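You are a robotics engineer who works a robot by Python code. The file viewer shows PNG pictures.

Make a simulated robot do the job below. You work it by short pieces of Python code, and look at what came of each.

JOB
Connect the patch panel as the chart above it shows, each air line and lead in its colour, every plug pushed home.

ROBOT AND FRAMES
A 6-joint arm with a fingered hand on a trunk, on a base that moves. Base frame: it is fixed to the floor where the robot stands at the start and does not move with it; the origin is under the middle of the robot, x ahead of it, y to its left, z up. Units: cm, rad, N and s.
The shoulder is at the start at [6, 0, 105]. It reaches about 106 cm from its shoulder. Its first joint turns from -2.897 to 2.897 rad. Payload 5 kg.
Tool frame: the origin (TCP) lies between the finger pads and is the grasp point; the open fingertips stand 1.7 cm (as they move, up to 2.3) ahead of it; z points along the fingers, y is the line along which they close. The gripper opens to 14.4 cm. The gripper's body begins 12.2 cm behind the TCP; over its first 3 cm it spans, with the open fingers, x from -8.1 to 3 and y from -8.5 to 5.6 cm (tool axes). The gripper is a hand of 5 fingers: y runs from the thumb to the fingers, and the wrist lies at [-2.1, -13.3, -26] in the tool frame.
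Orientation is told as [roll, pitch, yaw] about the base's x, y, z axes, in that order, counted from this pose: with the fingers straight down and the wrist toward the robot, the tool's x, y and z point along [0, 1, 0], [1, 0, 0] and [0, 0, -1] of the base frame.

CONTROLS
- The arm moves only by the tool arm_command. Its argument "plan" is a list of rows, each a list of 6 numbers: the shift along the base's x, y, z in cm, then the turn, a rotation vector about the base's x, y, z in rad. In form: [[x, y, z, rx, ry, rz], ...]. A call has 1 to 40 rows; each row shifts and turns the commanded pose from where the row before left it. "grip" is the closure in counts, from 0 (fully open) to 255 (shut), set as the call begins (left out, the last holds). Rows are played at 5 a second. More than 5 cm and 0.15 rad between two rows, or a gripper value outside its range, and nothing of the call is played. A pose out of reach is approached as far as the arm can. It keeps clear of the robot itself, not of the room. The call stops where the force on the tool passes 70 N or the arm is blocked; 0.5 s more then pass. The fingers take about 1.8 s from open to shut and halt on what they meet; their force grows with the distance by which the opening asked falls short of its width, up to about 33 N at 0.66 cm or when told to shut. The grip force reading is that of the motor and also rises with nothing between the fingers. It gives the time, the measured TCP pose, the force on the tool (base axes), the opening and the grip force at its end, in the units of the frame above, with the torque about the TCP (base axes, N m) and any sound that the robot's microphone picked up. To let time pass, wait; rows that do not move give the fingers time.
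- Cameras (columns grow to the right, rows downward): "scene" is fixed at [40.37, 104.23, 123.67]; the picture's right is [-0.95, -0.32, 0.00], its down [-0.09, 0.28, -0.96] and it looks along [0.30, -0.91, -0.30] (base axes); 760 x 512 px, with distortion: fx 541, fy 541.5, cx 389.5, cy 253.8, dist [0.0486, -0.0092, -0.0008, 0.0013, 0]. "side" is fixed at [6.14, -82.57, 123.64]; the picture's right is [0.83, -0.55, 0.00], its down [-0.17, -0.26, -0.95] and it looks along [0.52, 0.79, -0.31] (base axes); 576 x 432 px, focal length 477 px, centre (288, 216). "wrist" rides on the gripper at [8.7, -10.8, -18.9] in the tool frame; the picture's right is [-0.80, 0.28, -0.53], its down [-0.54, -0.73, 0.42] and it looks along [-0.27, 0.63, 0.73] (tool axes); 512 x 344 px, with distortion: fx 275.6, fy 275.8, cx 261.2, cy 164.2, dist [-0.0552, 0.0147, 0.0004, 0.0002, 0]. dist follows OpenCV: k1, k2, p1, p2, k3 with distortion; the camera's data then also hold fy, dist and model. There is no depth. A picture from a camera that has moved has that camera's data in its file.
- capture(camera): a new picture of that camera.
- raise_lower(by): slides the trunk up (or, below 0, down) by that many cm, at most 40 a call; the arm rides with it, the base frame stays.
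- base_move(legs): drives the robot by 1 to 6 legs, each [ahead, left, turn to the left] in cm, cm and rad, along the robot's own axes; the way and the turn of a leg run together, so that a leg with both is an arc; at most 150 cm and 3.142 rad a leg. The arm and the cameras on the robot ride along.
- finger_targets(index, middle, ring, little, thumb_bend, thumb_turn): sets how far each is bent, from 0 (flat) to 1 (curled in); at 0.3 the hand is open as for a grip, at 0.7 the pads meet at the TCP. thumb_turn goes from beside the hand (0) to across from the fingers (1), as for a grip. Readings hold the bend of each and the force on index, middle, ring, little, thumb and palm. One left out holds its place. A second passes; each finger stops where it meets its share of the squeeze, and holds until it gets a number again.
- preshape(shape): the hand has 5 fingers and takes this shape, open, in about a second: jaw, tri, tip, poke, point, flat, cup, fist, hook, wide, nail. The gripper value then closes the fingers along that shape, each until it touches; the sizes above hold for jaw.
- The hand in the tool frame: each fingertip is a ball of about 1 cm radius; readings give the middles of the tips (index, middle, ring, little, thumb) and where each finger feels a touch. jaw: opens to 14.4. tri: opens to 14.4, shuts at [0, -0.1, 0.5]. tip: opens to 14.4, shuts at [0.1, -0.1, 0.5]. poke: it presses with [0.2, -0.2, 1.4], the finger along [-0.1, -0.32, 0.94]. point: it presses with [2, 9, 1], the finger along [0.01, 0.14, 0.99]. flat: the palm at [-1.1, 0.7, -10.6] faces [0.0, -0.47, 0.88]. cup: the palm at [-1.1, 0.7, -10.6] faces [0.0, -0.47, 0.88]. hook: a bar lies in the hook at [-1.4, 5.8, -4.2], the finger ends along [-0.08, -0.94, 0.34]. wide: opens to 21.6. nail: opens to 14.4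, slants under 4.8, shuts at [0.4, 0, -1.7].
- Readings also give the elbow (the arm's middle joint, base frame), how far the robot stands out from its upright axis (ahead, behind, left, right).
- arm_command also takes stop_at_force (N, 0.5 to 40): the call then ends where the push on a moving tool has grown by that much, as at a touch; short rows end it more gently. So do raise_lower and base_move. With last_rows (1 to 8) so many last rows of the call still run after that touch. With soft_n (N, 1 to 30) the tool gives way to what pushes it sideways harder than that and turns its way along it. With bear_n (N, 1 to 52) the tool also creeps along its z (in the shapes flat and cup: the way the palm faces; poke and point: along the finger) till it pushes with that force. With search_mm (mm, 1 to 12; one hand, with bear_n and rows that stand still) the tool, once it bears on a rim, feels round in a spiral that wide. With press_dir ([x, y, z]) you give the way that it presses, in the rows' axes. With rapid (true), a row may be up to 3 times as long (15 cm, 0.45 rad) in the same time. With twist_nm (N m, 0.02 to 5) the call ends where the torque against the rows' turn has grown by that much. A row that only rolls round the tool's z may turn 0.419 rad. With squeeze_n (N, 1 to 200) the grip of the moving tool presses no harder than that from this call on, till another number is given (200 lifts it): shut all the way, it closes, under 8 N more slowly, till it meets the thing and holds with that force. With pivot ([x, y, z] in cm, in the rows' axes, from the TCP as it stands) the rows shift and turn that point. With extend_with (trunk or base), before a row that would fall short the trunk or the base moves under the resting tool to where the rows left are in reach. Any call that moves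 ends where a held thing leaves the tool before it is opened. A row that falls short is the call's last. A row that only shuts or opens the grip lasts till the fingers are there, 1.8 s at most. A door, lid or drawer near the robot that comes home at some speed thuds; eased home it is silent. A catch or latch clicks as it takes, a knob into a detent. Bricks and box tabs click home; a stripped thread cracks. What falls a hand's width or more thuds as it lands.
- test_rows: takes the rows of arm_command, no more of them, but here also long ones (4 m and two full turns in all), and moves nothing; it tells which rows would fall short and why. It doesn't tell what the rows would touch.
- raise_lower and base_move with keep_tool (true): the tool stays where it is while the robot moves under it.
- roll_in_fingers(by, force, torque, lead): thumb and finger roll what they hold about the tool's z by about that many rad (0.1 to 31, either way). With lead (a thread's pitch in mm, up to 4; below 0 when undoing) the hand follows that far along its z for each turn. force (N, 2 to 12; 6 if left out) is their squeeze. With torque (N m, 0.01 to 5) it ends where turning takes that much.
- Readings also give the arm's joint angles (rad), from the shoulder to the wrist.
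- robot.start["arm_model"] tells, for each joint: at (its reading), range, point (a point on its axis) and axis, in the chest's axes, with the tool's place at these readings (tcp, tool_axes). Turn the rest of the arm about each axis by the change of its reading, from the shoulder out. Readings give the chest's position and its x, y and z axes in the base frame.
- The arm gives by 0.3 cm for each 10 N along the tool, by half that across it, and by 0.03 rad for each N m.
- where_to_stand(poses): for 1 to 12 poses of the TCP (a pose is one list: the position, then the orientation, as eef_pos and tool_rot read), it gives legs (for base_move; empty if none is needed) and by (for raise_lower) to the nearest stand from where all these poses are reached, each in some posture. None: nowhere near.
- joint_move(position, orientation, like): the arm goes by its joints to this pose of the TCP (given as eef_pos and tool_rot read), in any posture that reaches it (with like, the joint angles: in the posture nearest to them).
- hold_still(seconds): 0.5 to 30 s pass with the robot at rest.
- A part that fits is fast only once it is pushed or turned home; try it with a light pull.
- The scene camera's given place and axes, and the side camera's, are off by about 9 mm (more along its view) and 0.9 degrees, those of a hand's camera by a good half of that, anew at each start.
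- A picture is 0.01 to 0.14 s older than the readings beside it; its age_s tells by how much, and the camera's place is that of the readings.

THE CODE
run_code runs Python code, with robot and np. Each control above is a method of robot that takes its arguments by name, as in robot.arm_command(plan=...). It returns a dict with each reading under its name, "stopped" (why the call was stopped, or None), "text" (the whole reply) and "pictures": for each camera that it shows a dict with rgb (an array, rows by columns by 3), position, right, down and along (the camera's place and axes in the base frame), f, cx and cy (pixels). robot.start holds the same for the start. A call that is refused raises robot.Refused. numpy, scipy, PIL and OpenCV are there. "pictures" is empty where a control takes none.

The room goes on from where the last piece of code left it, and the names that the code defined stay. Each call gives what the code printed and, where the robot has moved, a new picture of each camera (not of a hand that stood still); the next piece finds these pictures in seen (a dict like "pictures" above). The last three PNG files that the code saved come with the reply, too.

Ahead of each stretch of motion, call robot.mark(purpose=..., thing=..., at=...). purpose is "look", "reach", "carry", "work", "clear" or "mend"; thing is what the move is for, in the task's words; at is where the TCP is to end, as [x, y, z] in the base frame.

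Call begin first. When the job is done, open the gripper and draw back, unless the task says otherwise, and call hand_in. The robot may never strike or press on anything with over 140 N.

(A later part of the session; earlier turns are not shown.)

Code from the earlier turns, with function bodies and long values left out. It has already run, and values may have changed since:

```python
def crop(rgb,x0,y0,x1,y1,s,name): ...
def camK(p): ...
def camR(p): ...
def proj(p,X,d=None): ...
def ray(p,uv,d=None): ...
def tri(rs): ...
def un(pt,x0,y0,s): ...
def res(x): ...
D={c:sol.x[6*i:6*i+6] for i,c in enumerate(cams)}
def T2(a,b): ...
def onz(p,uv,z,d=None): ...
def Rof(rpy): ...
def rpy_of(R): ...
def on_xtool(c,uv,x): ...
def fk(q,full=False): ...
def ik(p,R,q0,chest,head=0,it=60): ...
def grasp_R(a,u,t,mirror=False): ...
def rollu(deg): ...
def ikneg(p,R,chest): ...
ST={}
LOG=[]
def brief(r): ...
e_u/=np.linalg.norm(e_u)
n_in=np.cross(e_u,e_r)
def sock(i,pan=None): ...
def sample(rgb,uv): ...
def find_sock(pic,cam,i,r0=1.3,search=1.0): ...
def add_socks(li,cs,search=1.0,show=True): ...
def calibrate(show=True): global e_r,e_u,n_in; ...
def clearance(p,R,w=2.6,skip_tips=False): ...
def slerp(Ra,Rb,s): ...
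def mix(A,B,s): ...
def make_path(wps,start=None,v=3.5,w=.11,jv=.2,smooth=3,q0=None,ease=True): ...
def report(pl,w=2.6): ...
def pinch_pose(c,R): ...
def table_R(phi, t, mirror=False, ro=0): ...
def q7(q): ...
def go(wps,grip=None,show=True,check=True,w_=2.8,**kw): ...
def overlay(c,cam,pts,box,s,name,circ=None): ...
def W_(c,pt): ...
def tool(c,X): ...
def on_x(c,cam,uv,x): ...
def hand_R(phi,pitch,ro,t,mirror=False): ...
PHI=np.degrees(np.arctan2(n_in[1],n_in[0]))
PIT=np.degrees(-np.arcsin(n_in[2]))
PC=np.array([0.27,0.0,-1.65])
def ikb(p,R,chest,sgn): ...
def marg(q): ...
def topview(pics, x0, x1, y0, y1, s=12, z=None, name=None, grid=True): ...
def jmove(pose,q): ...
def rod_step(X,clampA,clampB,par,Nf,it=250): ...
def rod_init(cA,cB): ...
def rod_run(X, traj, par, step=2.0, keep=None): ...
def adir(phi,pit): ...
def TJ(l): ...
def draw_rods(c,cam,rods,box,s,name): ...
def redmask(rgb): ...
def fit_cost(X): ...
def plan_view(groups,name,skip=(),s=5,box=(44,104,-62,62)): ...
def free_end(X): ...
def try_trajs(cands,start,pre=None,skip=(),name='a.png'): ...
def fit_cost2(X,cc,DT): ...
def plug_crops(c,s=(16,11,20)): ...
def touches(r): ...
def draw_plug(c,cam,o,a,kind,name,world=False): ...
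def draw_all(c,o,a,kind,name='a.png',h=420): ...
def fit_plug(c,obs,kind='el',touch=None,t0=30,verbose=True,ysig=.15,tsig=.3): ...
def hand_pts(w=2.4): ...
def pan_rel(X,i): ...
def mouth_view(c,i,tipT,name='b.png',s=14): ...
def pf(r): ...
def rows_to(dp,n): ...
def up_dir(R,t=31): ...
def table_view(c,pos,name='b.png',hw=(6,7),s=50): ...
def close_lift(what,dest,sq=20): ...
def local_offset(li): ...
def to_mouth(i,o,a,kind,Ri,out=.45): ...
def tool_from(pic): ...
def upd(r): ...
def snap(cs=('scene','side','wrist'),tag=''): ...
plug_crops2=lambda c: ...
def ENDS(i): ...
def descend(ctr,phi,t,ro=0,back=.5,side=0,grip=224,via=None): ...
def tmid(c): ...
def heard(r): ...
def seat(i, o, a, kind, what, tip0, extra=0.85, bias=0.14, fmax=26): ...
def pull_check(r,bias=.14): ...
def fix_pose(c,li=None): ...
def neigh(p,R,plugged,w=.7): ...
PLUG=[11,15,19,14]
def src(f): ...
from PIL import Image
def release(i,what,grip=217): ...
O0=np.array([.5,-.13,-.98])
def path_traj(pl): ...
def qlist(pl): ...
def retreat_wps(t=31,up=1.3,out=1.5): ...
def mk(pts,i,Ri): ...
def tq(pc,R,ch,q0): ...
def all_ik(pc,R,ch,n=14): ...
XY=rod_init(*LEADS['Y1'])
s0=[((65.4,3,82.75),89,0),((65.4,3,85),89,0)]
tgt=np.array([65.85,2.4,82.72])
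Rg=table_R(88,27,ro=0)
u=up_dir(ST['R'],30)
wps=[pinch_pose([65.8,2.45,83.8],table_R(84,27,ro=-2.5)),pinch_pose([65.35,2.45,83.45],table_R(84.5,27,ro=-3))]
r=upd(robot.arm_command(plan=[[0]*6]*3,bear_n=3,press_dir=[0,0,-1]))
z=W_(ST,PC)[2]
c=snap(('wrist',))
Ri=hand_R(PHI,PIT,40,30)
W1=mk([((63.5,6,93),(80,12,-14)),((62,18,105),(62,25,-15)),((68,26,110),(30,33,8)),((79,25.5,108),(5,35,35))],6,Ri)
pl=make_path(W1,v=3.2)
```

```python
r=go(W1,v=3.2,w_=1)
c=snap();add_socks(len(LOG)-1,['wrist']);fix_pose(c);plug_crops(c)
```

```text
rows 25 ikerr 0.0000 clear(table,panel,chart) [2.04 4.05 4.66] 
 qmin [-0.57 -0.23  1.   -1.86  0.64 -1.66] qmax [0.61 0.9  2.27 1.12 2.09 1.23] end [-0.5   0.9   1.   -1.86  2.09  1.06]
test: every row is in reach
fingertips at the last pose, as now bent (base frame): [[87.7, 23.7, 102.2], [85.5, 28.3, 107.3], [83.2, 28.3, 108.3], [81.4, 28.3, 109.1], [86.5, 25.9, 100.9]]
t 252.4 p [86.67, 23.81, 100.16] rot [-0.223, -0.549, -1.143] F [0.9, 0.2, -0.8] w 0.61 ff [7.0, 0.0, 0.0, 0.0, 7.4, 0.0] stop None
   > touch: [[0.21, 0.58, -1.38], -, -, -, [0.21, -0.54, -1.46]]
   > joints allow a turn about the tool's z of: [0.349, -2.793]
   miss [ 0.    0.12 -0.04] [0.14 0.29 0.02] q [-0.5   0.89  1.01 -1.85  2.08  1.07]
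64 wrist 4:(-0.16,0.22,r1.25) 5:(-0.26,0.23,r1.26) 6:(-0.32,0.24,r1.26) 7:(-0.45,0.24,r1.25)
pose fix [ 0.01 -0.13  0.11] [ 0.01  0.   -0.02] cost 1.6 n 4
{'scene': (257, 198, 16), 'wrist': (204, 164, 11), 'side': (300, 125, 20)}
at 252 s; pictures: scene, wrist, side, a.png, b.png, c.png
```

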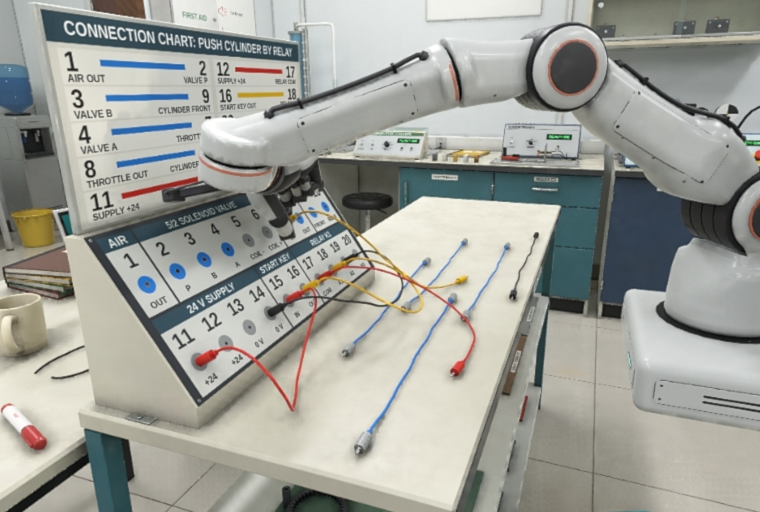

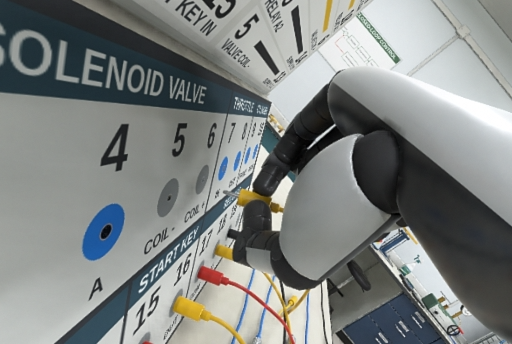

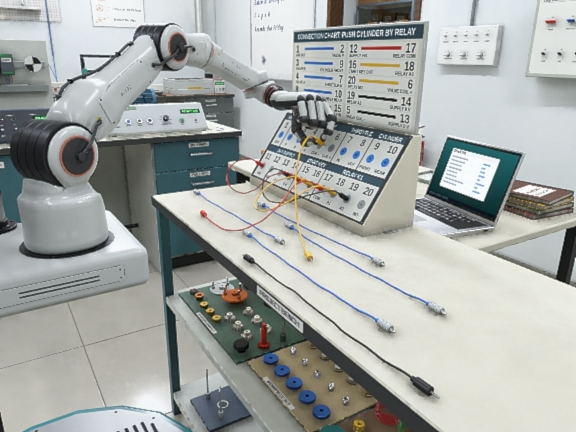

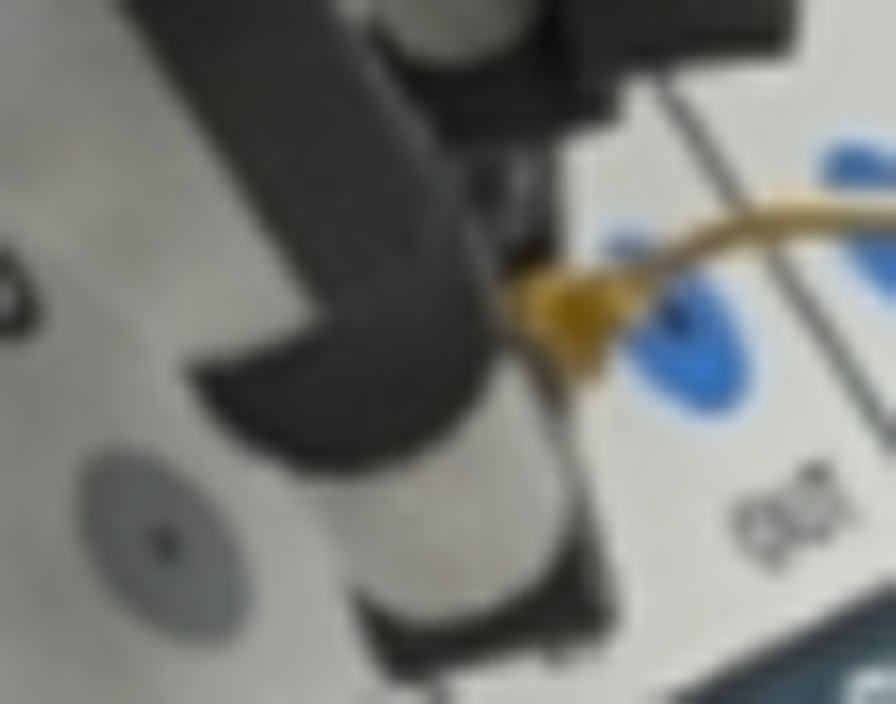

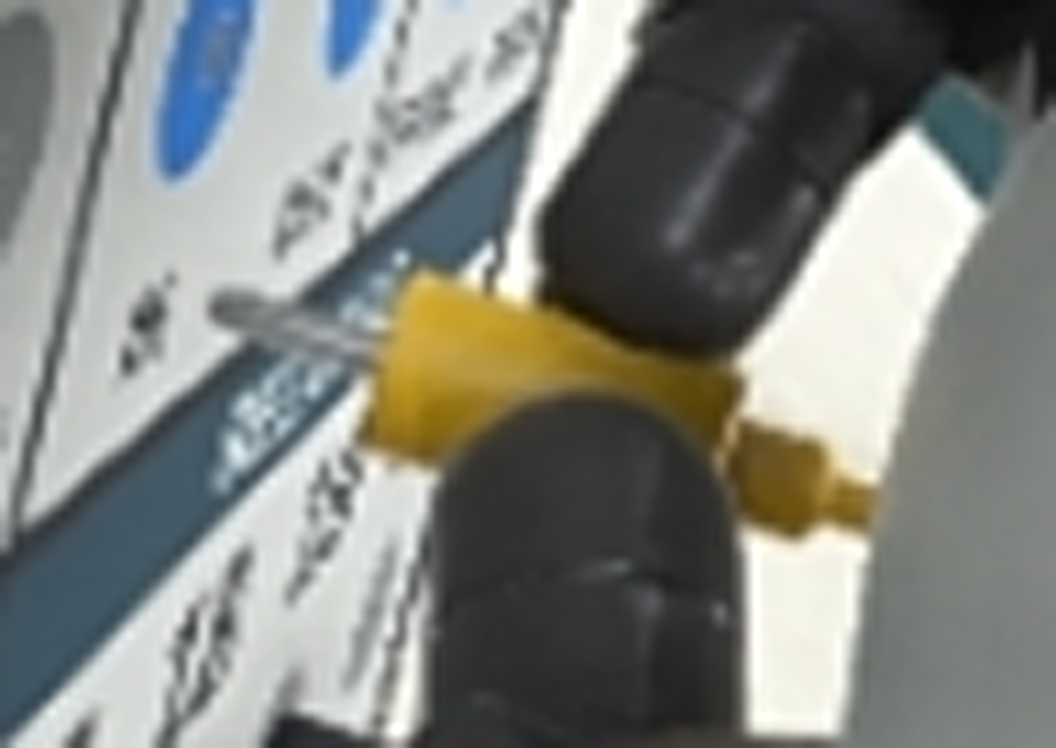

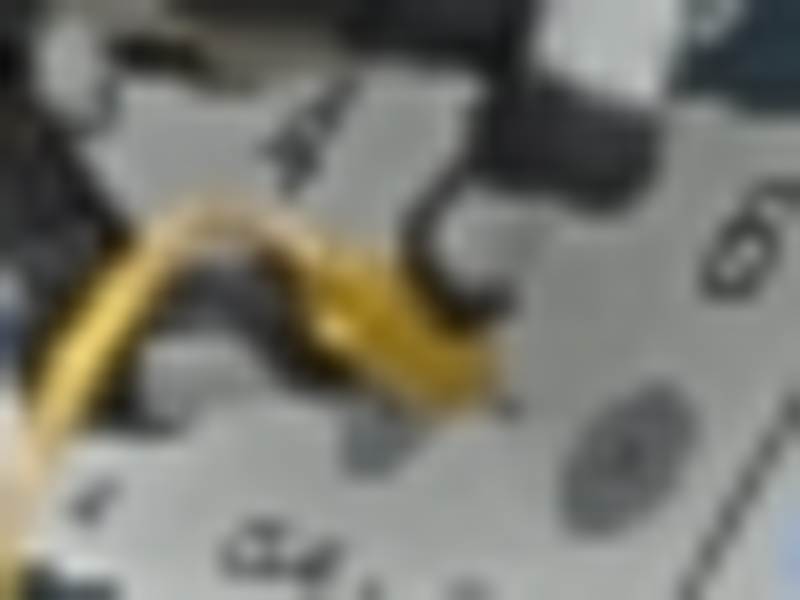

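```python
obs=[('wrist','tip',(208,303),.3),('wrist','front',(384,358),.6),('wrist','rear',(724,459),.8),('wrist','rel',(818,492),.8),('wrist','r',(440,275),.4),('wrist','r',(385,452),.4),('wrist','r',(730,370),.5),
('scene','r',(590,385),.6),('scene','r',(540,270),.6),('scene','ax',(640,285),.8),('side','r',(425,415),.5),('side','r',(345,360),.7),('side','r',(385,255),.6),('side','ax',(510,408),.6),('side','ax',(295,245),.7)]
o,a=fit_plug(c,obs,'el',touch=tmid(c),t0=24.5,tsig=.05);draw_all(c,o,a,'el')
```

```text
centre [ 0.64 -0.01 -0.89] t 24.0 yaw -2.7 tip [ 3.06 -0.13  0.19] sd [0.03 0.05 0.08 2.44 1.64] cost 2.3
at 252 s; pictures: a.png
```

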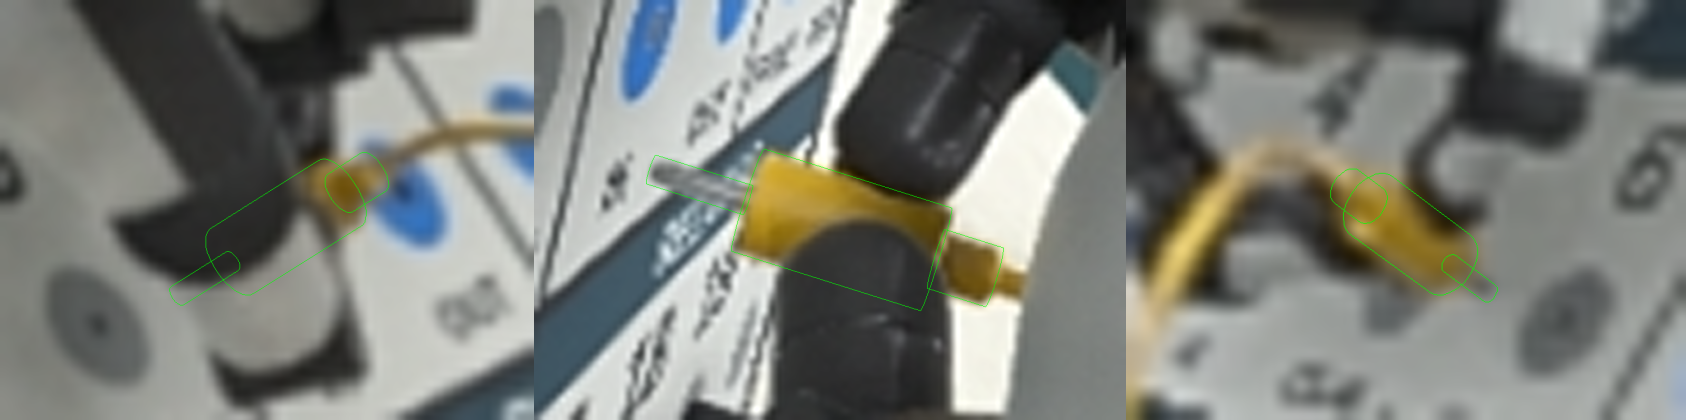

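```python
c,tipT=to_mouth(6,o,a,'el',hand_R(PHI,PIT,41,28),out=.5)
c=snap(tag='mouth6');add_socks(len(LOG)-1,['wrist']);
def two_views(c,i,tipT,cams=('side','scene'),name='a.png',s=24):
    ims=[];X=W_(c,tipT)
    for cam in cams:
        u=proj(c[cam],sock(i)-.5*n_in,D[cam])[0]
        im,cr=overlay(c,cam,[X,sock(i),sock(i)-.5*n_in],(u[0]-12,u[1]-11,u[0]+12,u[1]+11),s,'tmp.png');ims.append(np.array(Image.open('tmp.png').convert('RGB')));c.setdefault('crops',{})[cam]=cr
    h=min(x.shape[0] for x in ims);Image.fromarray(np.hstack([x[:h] for x in ims])).save(name)
    import os;os.remove('tmp.png')
two_views(c,6,tipT)
```

```text
home clearance (array([15.03,  0.78,  1.44]), (np.int64(12), np.int64(56), np.int64(56))) misalign 4.7
tip [0.01 0.02 0.35] None [0.7, 0.5, -0.7]
(196, 164, 12)
66 wrist 4:(-0.32,0.13,r1.23) 5:(-0.49,0.14,r1.24)
at 254 s; pictures: scene, wrist, side, b.png, a.png
```

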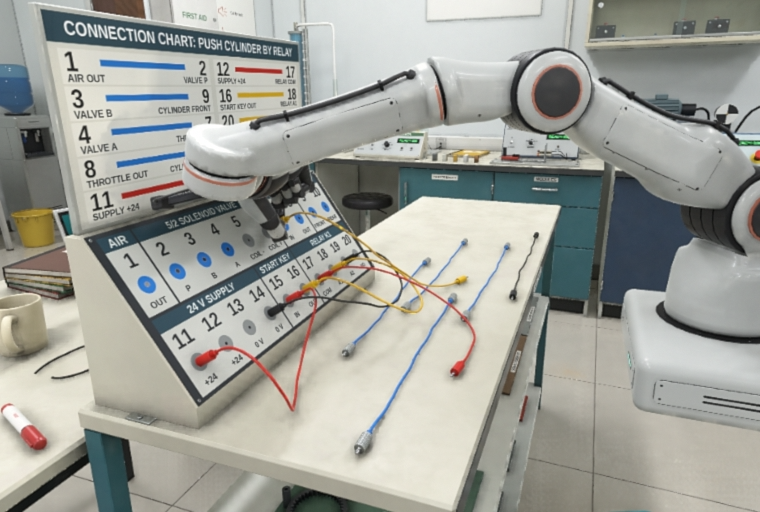

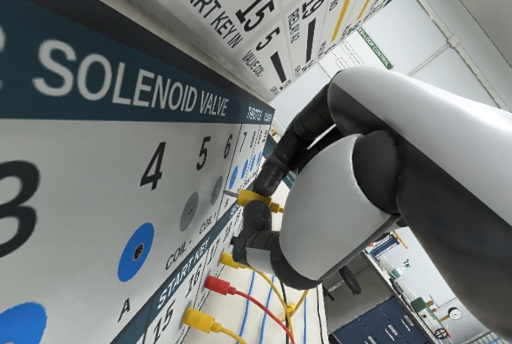

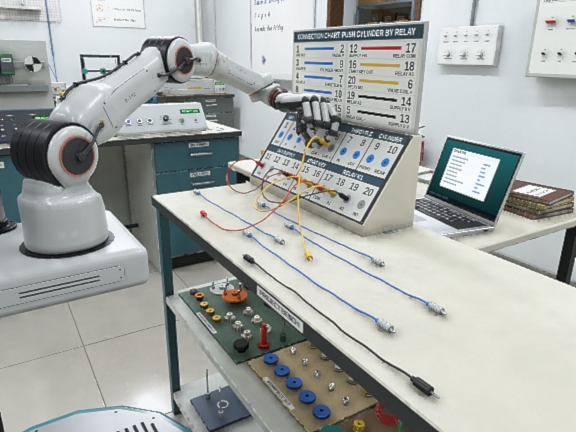

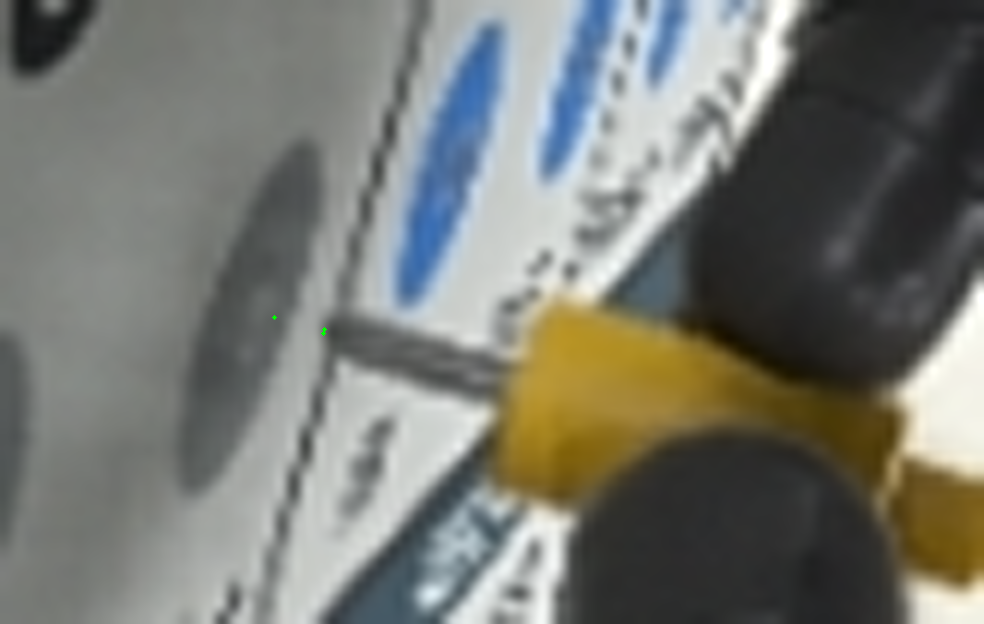

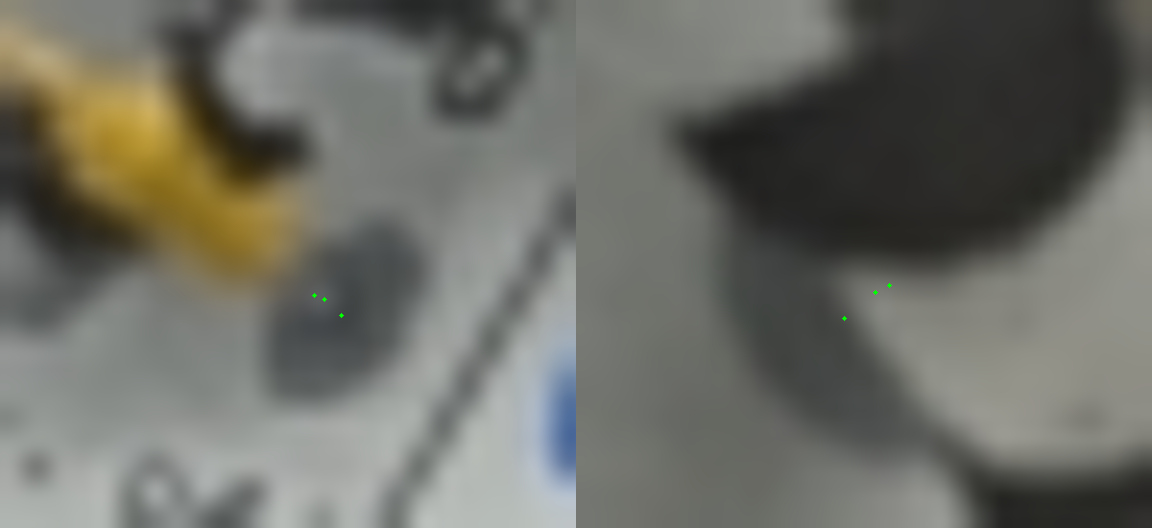

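```python
ok,r=seat(6,o,a,'el',"yellow lead",[0,.05,.5])
if ok:r=pull_check(r)
c=snap();mouth_view(c,6,tipT,s=12)
topview([(c['side'],'side'),(c['scene'],'scene')],54,76,-18,16,s=22,z=82.72,name='a.png');
```

```text
entered: tip [ 0.04  0.   -0.35] F [-0.98 -0.39  0.73] None
t 257.6 p [90.08, 24.0, 98.58] rot [-0.248, -0.57, -1.14] F [-17.5, -0.4, 10.2] w 0.56 ff [32.4, 0.1, 0.0, 0.1, 30.8, 0.0] stop None
   > mean force: [-16.45, -0.75, 10.36]
   > touch: [[0.26, 0.73, -1.05], -, -, -, [0.15, -0.5, -1.2]]
   > joints allow a turn about the tool's z of: [0.175, -2.618]
   > heard: snap
centre [-0.    0.    0.87] F [ 1.16 -0.94 19.4 ]
pull [-2.36  1.74 -3.48] []
(196, 164, 12)
at 259 s; pictures: scene, wrist, side, b.png, a.png
```

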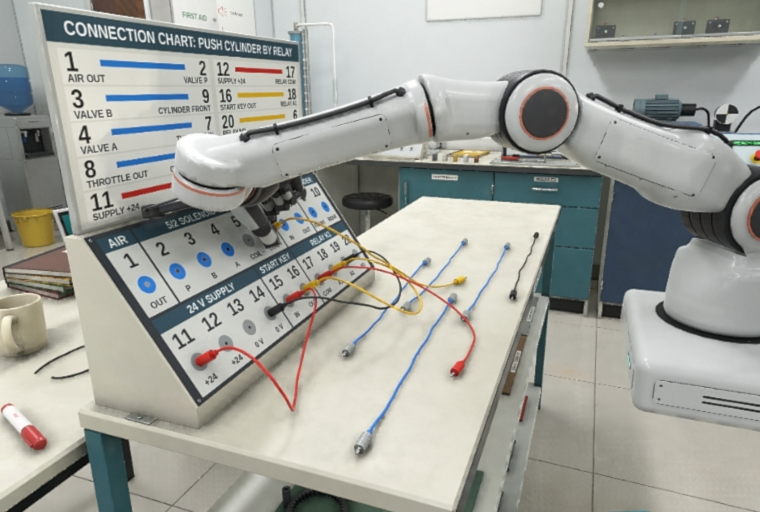

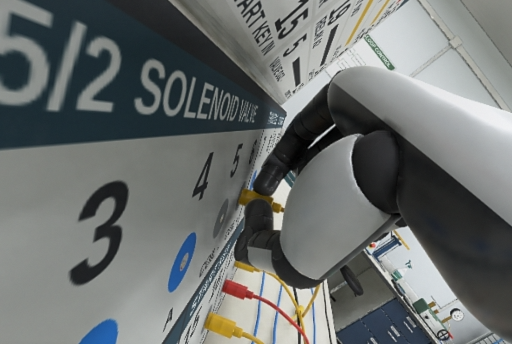

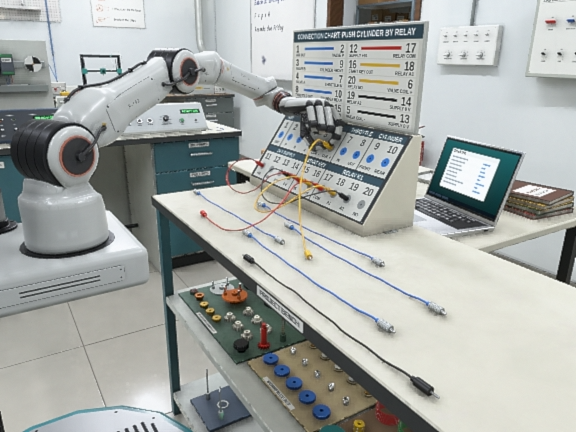

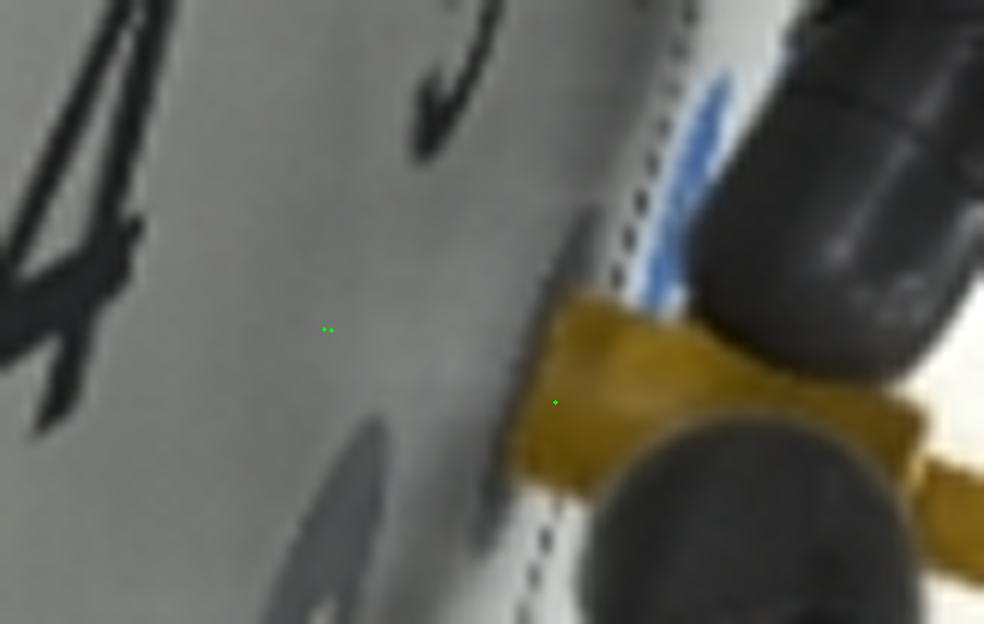

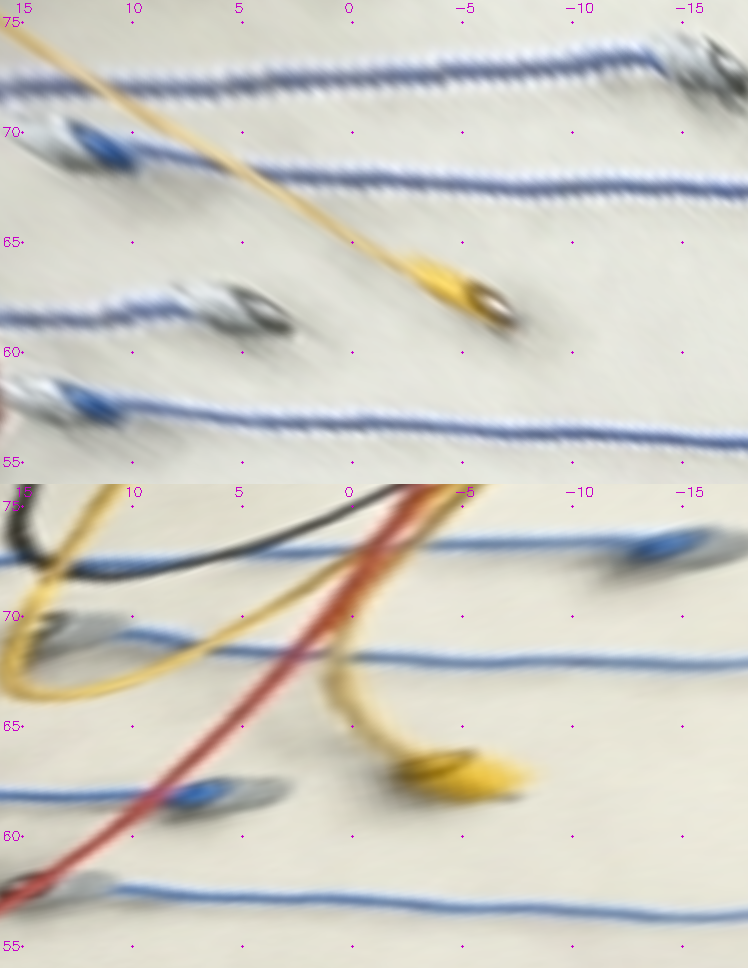

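```python
PLUG.append(6)
tgt=np.array([62.9,-4.6,82.72]);Rg=table_R(-117,25,ro=1)
def retreat_wps(t=30,up=1.3,out=1.5):
    pc=W_(ST,PC);u=up_dir(ST['R'],t)
    return [pinch_pose(pc+up*u-out*n_in,ST['R']),pinch_pose(pc+(up+2.8)*u-(out+4)*n_in,ST['R'])]
wps=retreat_wps()+[pinch_pose([76,18,108],hand_R(-25,25,20,28)),pinch_pose([65,0,100],hand_R(-90,10,5,25)),pinch_pose(tgt+[0,0,7],Rg),pinch_pose(tgt+[0,0,1.6],Rg)]
pl=make_path(wps);report(pl,2)
assert pl['err']<1e-3 and pl['Q'][:,5].max()<2.98
r=release(6,"yellow lead",221)
robot.mark(purpose="reach",thing="yellow lead",at=[float(x) for x in pinch_pose(tgt+[0,0,.4],Rg)[0]])
r=go(wps,w_=2)
c=snap();table_view(c,tgt)
```

```text
rows 26 ikerr 0.0001 clear(table,panel,chart) [1.32 0.49 1.23] 
 qmin [-0.52  0.61  0.75 -1.98  2.07  0.83] qmax [ 0.22  1.07  1.39 -0.88  2.63  2.89] end [ 0.22  0.84  1.38 -0.88  2.07  2.89]
open 1.99 [0.0, 0.1, 0.0, 0.0, 0.0, 0.0] [0.1, 0.1, -0.7]
rows 26 ikerr 0.0001 clear(table,panel,chart) [1.32 0.63 1.4 ] 
 qmin [-0.52  0.61  0.76 -1.98  2.07  0.84] qmax [ 0.22  1.06  1.39 -0.88  2.63  2.89] end [ 0.22  0.84  1.38 -0.88  2.07  2.89]
test: every row is in reach
fingertips at the last pose, as now bent (base frame): [[61.0, -4.0, 84.3], [64.9, -1.7, 88.6], [66.5, 0.3, 88.6], [67.6, 2.0, 88.8], [64.7, -5.6, 84.5]]
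t 266.9 p [62.66, -5.05, 82.72] rot [0.437, -0.022, 2.668] F [-0.9, 0.4, 0.9] w 1.99 ff [0.1, 0.1, 0.1, 0.1, 0.0, 0.1] stop None
   > joints allow a turn about the tool's z of: [0.0, -3.491]
   miss [ 0.04 -0.17  0.03] [ 0.08  0.21 -0.19] q [ 0.22  0.84  1.38 -0.88  2.08  2.88]
at 267 s; pictures: scene, wrist, side, b.png
```

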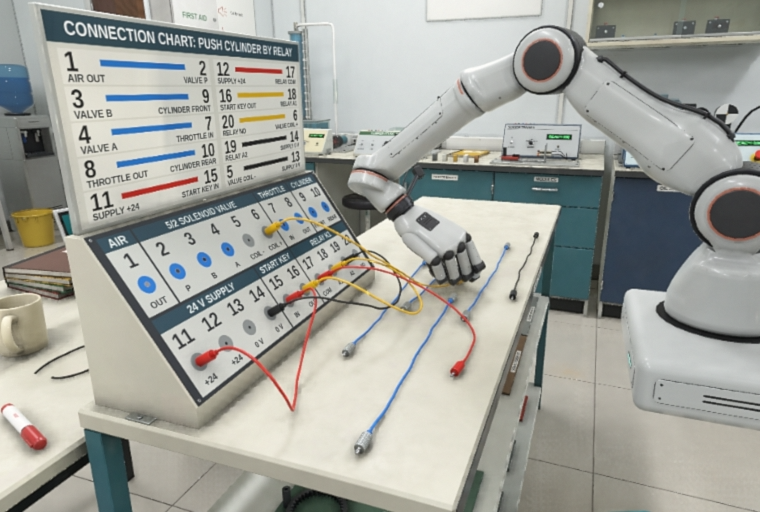

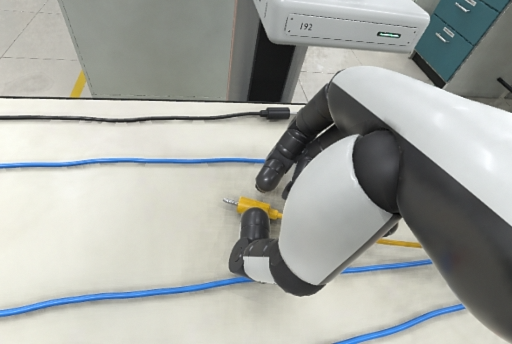

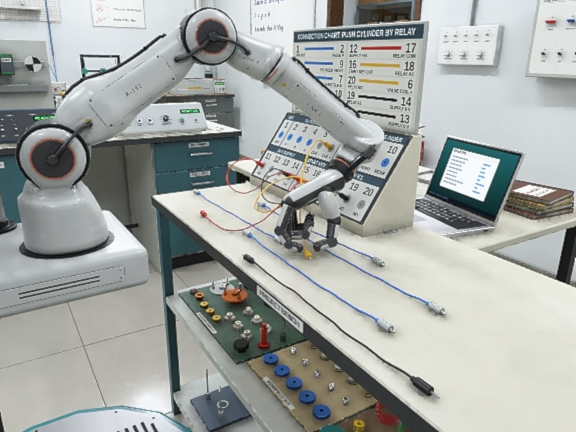

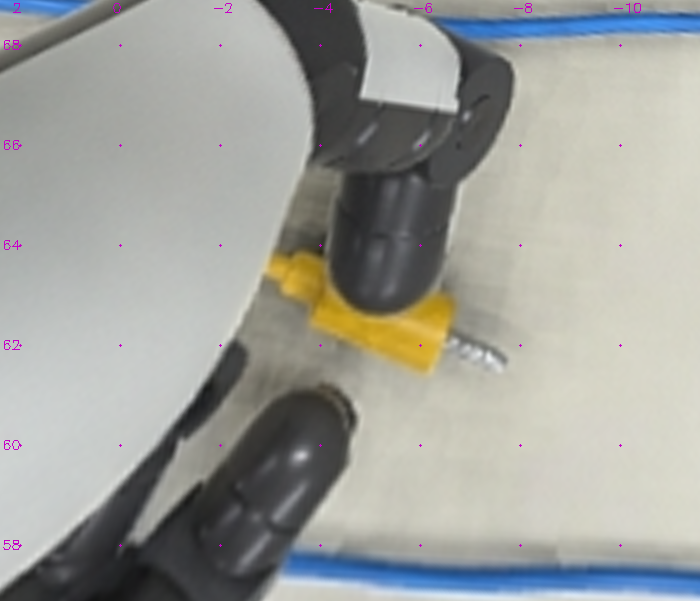

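```python
r=descend([62.66,-5.28],-113,26,ro=0,back=.55,grip=None)
z=W_(ST,PC)[2]
if z<83.3:
    ok=close_lift("yellow lead",sock(20));print(ok)
c=snap(('wrist',));_=overlay(c,'wrist',[],(204,164,300,232),11,'b.png')
Ri=hand_R(PHI,PIT,-11,30)
W1=mk([((63.5,-6,92),(-92,10,0)),((71,-2,98),(-35,28,-7))],20,Ri)
pl=make_path(W1,v=3.2);report(pl,1)
p=sock(20)-1.31*n_in-Ri@O0;print(neigh(p,Ri,PLUG,.7),clearance(p,Ri,.7,True))
```

```text
down [ 0.01 -0.03  0.09] [1.0, 0.6, 0.3] [0.0, 0.0, 0.0, 0.1, 0.0, 0.0] None
bear [62.79 -4.78 83.08] [-0.7, 1.2, 1.5] [2.0, 0.1, 0.0, 0.0, 0.0, 0.0] [[-0.32, 1.35, -0.65], None, None, None, None]
shut 0.8 [5.2, 0.1, 0.0, 0.0, 6.1, 0.1] [[0.37, 0.61, -1.35], None, None, None, [0.03, -0.8, -1.45]] [62.93 -4.72 83.07]
lift 0.69 [7.0, 0.1, 0.0, 0.1, 6.5, 0.0] [[0.44, 0.69, -1.39], None, None, None, [0.19, -0.7, -1.45]] None
True
rows 19 ikerr 0.0000 clear(table,panel,chart) [2.08 4.06 3.46] 
 qmin [ 0.04  0.46  1.39 -1.05  1.55  1.36] qmax [ 0.2   0.8   1.58 -0.9   2.03  2.89] end [ 0.04  0.63  1.39 -0.95  1.55  1.36]
[(19, (0.57, 14))] (array([6.94, 0.7 , 0.46]), (np.int64(2), np.int64(2), np.int64(56)))
at 272 s; pictures: scene, wrist, side, b.png
```

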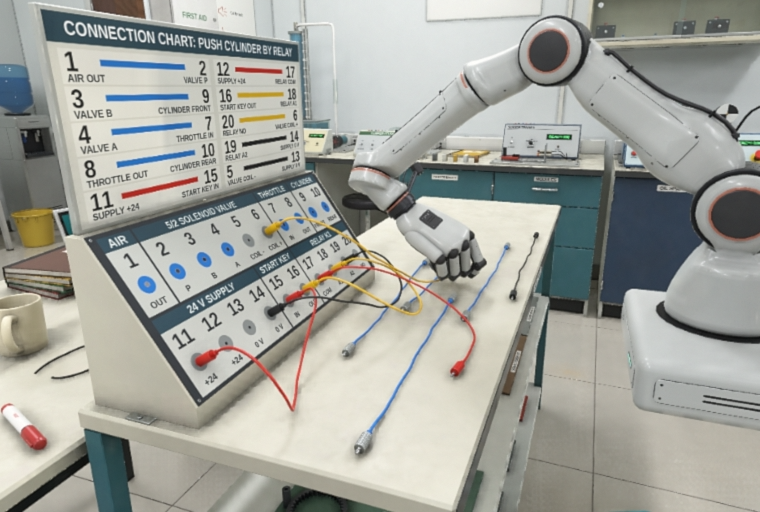

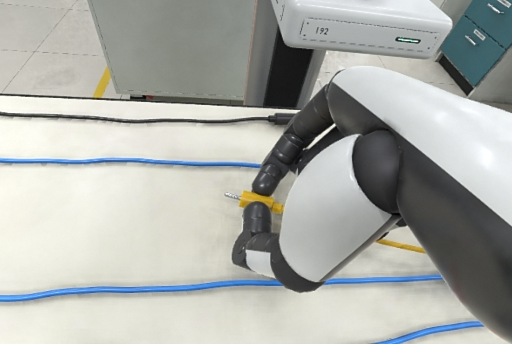

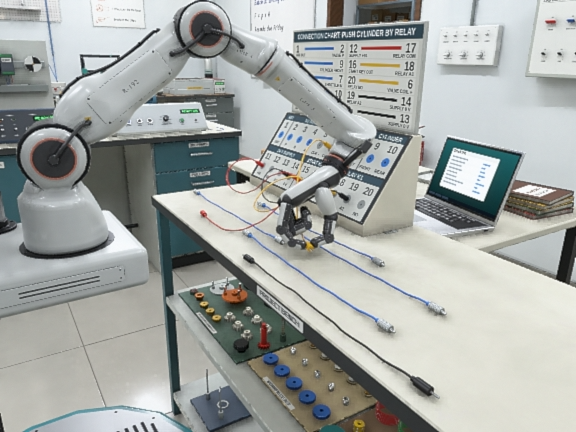

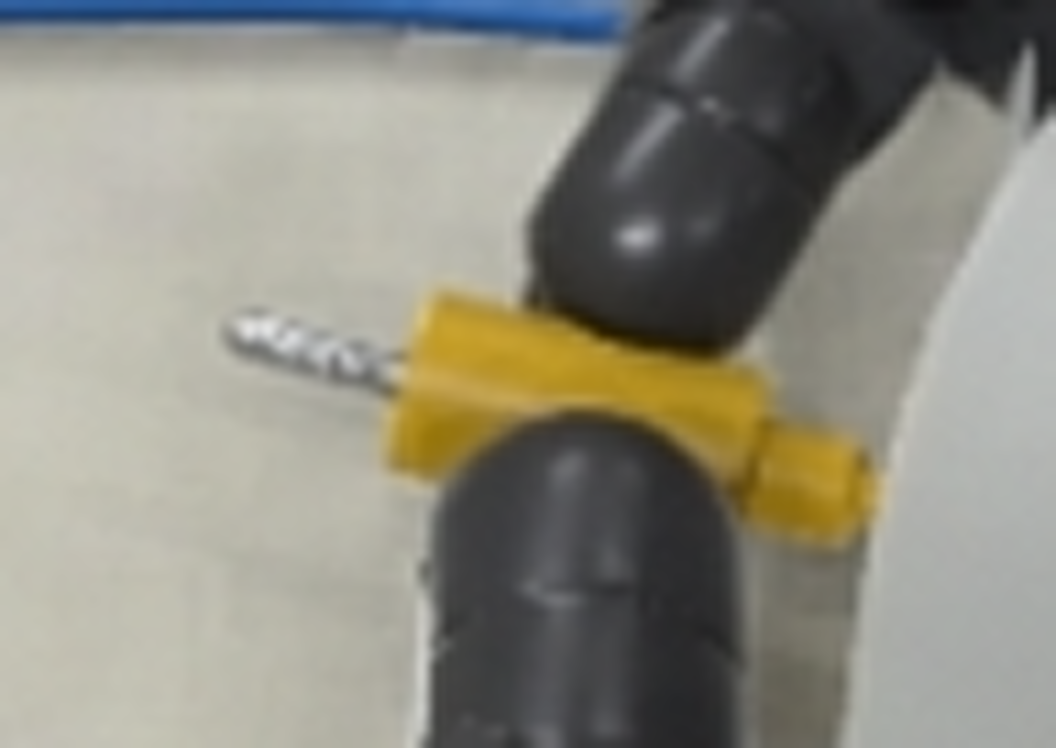

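```python
r=go(W1,v=3.2,w_=1)
c=snap();add_socks(len(LOG)-1,['wrist']);fix_pose(c);plug_crops(c)
```

```text
rows 19 ikerr 0.0000 clear(table,panel,chart) [2.08 4.06 3.46] 
 qmin [ 0.04  0.46  1.39 -1.05  1.55  1.36] qmax [ 0.2   0.8   1.58 -0.9   2.03  2.89] end [ 0.04  0.63  1.39 -0.95  1.55  1.36]
test: every row is in reach
fingertips at the last pose, as now bent (base frame): [[79.8, 1.3, 91.4], [78.9, 2.0, 98.4], [76.6, 2.4, 99.7], [75.0, 2.5, 100.5], [80.0, 4.1, 92.1]]
t 276.3 p [79.33, 2.96, 90.1] rot [-0.101, 0.159, -1.713] F [0.0, 0.5, -0.4] w 0.43 ff [16.0, 0.1, 0.1, 0.1, 15.1, 0.0] stop None
   > touch: [[0.29, 0.5, -1.35], -, -, -, [0.36, -0.68, -1.23]]
   > joints allow a turn about the tool's z of: [0.873, -1.222]
   miss [ 0.14  0.02 -0.11] [ 0.16  0.11 -0.21] q [ 0.04  0.63  1.38 -0.95  1.55  1.35]
70 wrist 9:(0.04,0.15,r1.26) 10:(-0.03,0.15,r1.25) 19:(0.04,0.35,r1.24) 20:(-0.04,0.34,r1.25)
pose fix [-0.07 -0.04  0.1 ] [0.01 0.03 0.  ] cost 0.9 n 4
{'scene': (342, 223, 16), 'wrist': (204, 164, 11), 'side': (329, 182, 20)}
at 276 s; pictures: scene, wrist, side, a.png, b.png, c.png
```

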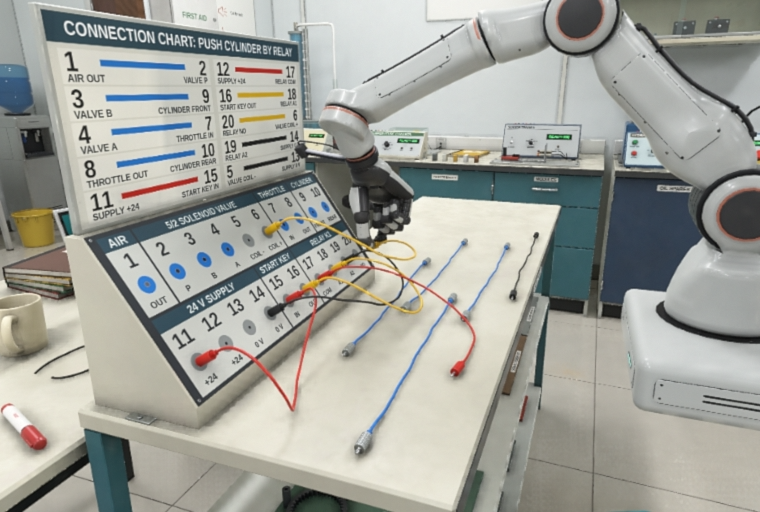

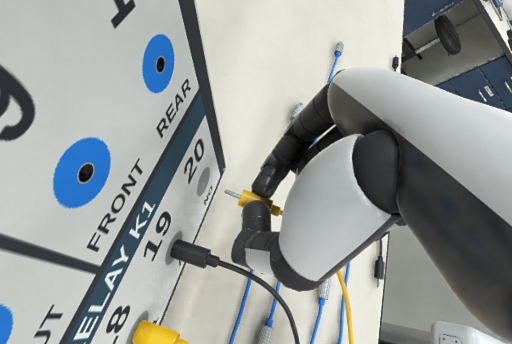

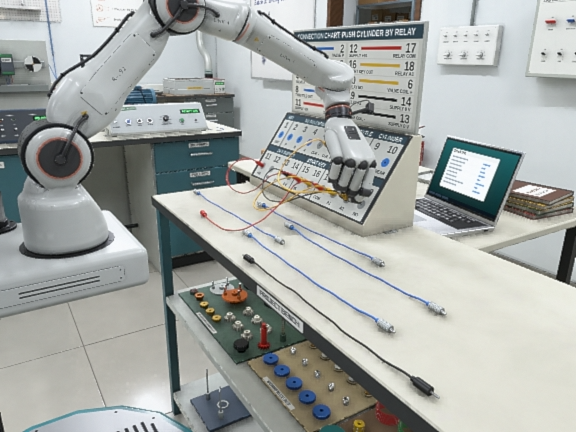

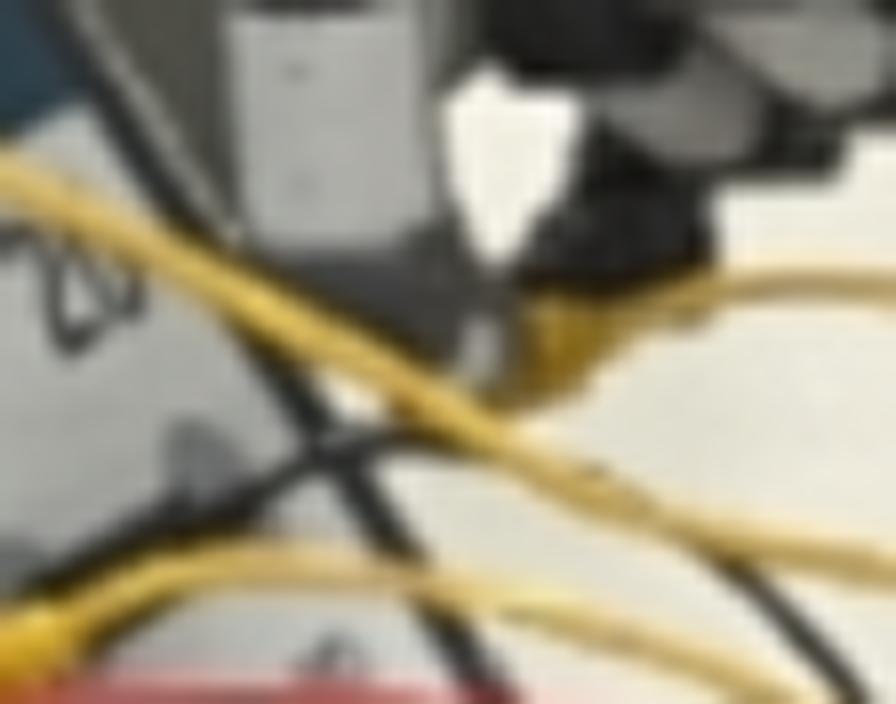

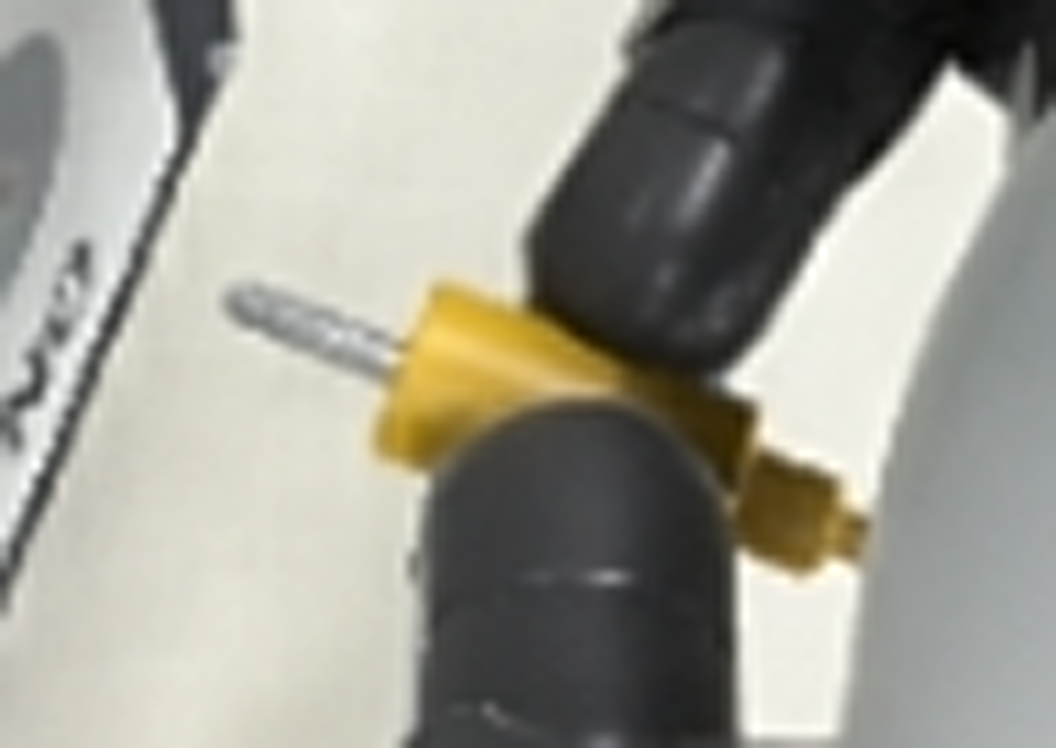

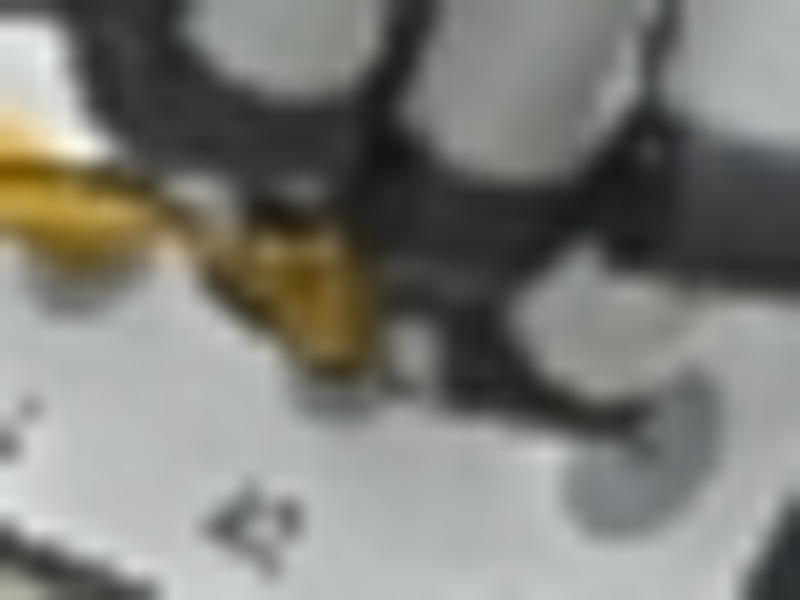

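```python
obs=[('wrist','tip',(222,298),.3),('wrist','front',(399,366),.6),('wrist','rear',(729,485),.8),('wrist','rel',(822,527),.8),('wrist','r',(460,287),.4),('wrist','r',(392,458),.4),('wrist','r',(742,400),.5),
('scene','r',(540,407),.5),('scene','r',(580,388),.5),('scene','ax',(670,308),.8),('side','r',(320,372),.8)]
o,a=fit_plug(c,obs,'el',touch=tmid(c),t0=21.5,tsig=.06,ysig=.05);draw_all(c,o,a,'el')
```

```text
centre [ 0.56 -0.14 -0.96] t 21.0 yaw -0.3 tip [ 3.03 -0.15 -0.01] sd [0.02 0.04 0.06 2.17 1.4 ] cost 4.2
at 276 s; pictures: a.png
```

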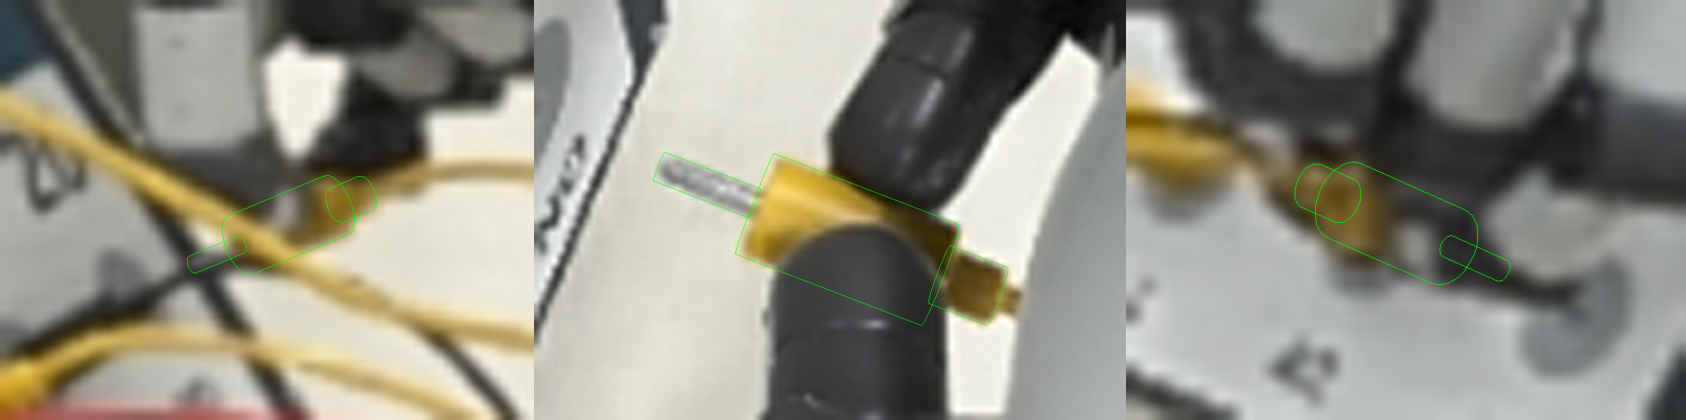

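```python
c,tipT=to_mouth(20,o,a,'el',hand_R(PHI,PIT,-9,28.8),out=.5)
```

```text
home clearance (array([7.08, 0.74, 0.3 ]), (np.int64(2), np.int64(2), np.int64(56))) misalign 7.7
tip [0.15 0.01 0.39] None [-0.5, -0.7, -0.6]
(197, 164, 12)
at 277 s; pictures: scene, wrist, side, b.png
```

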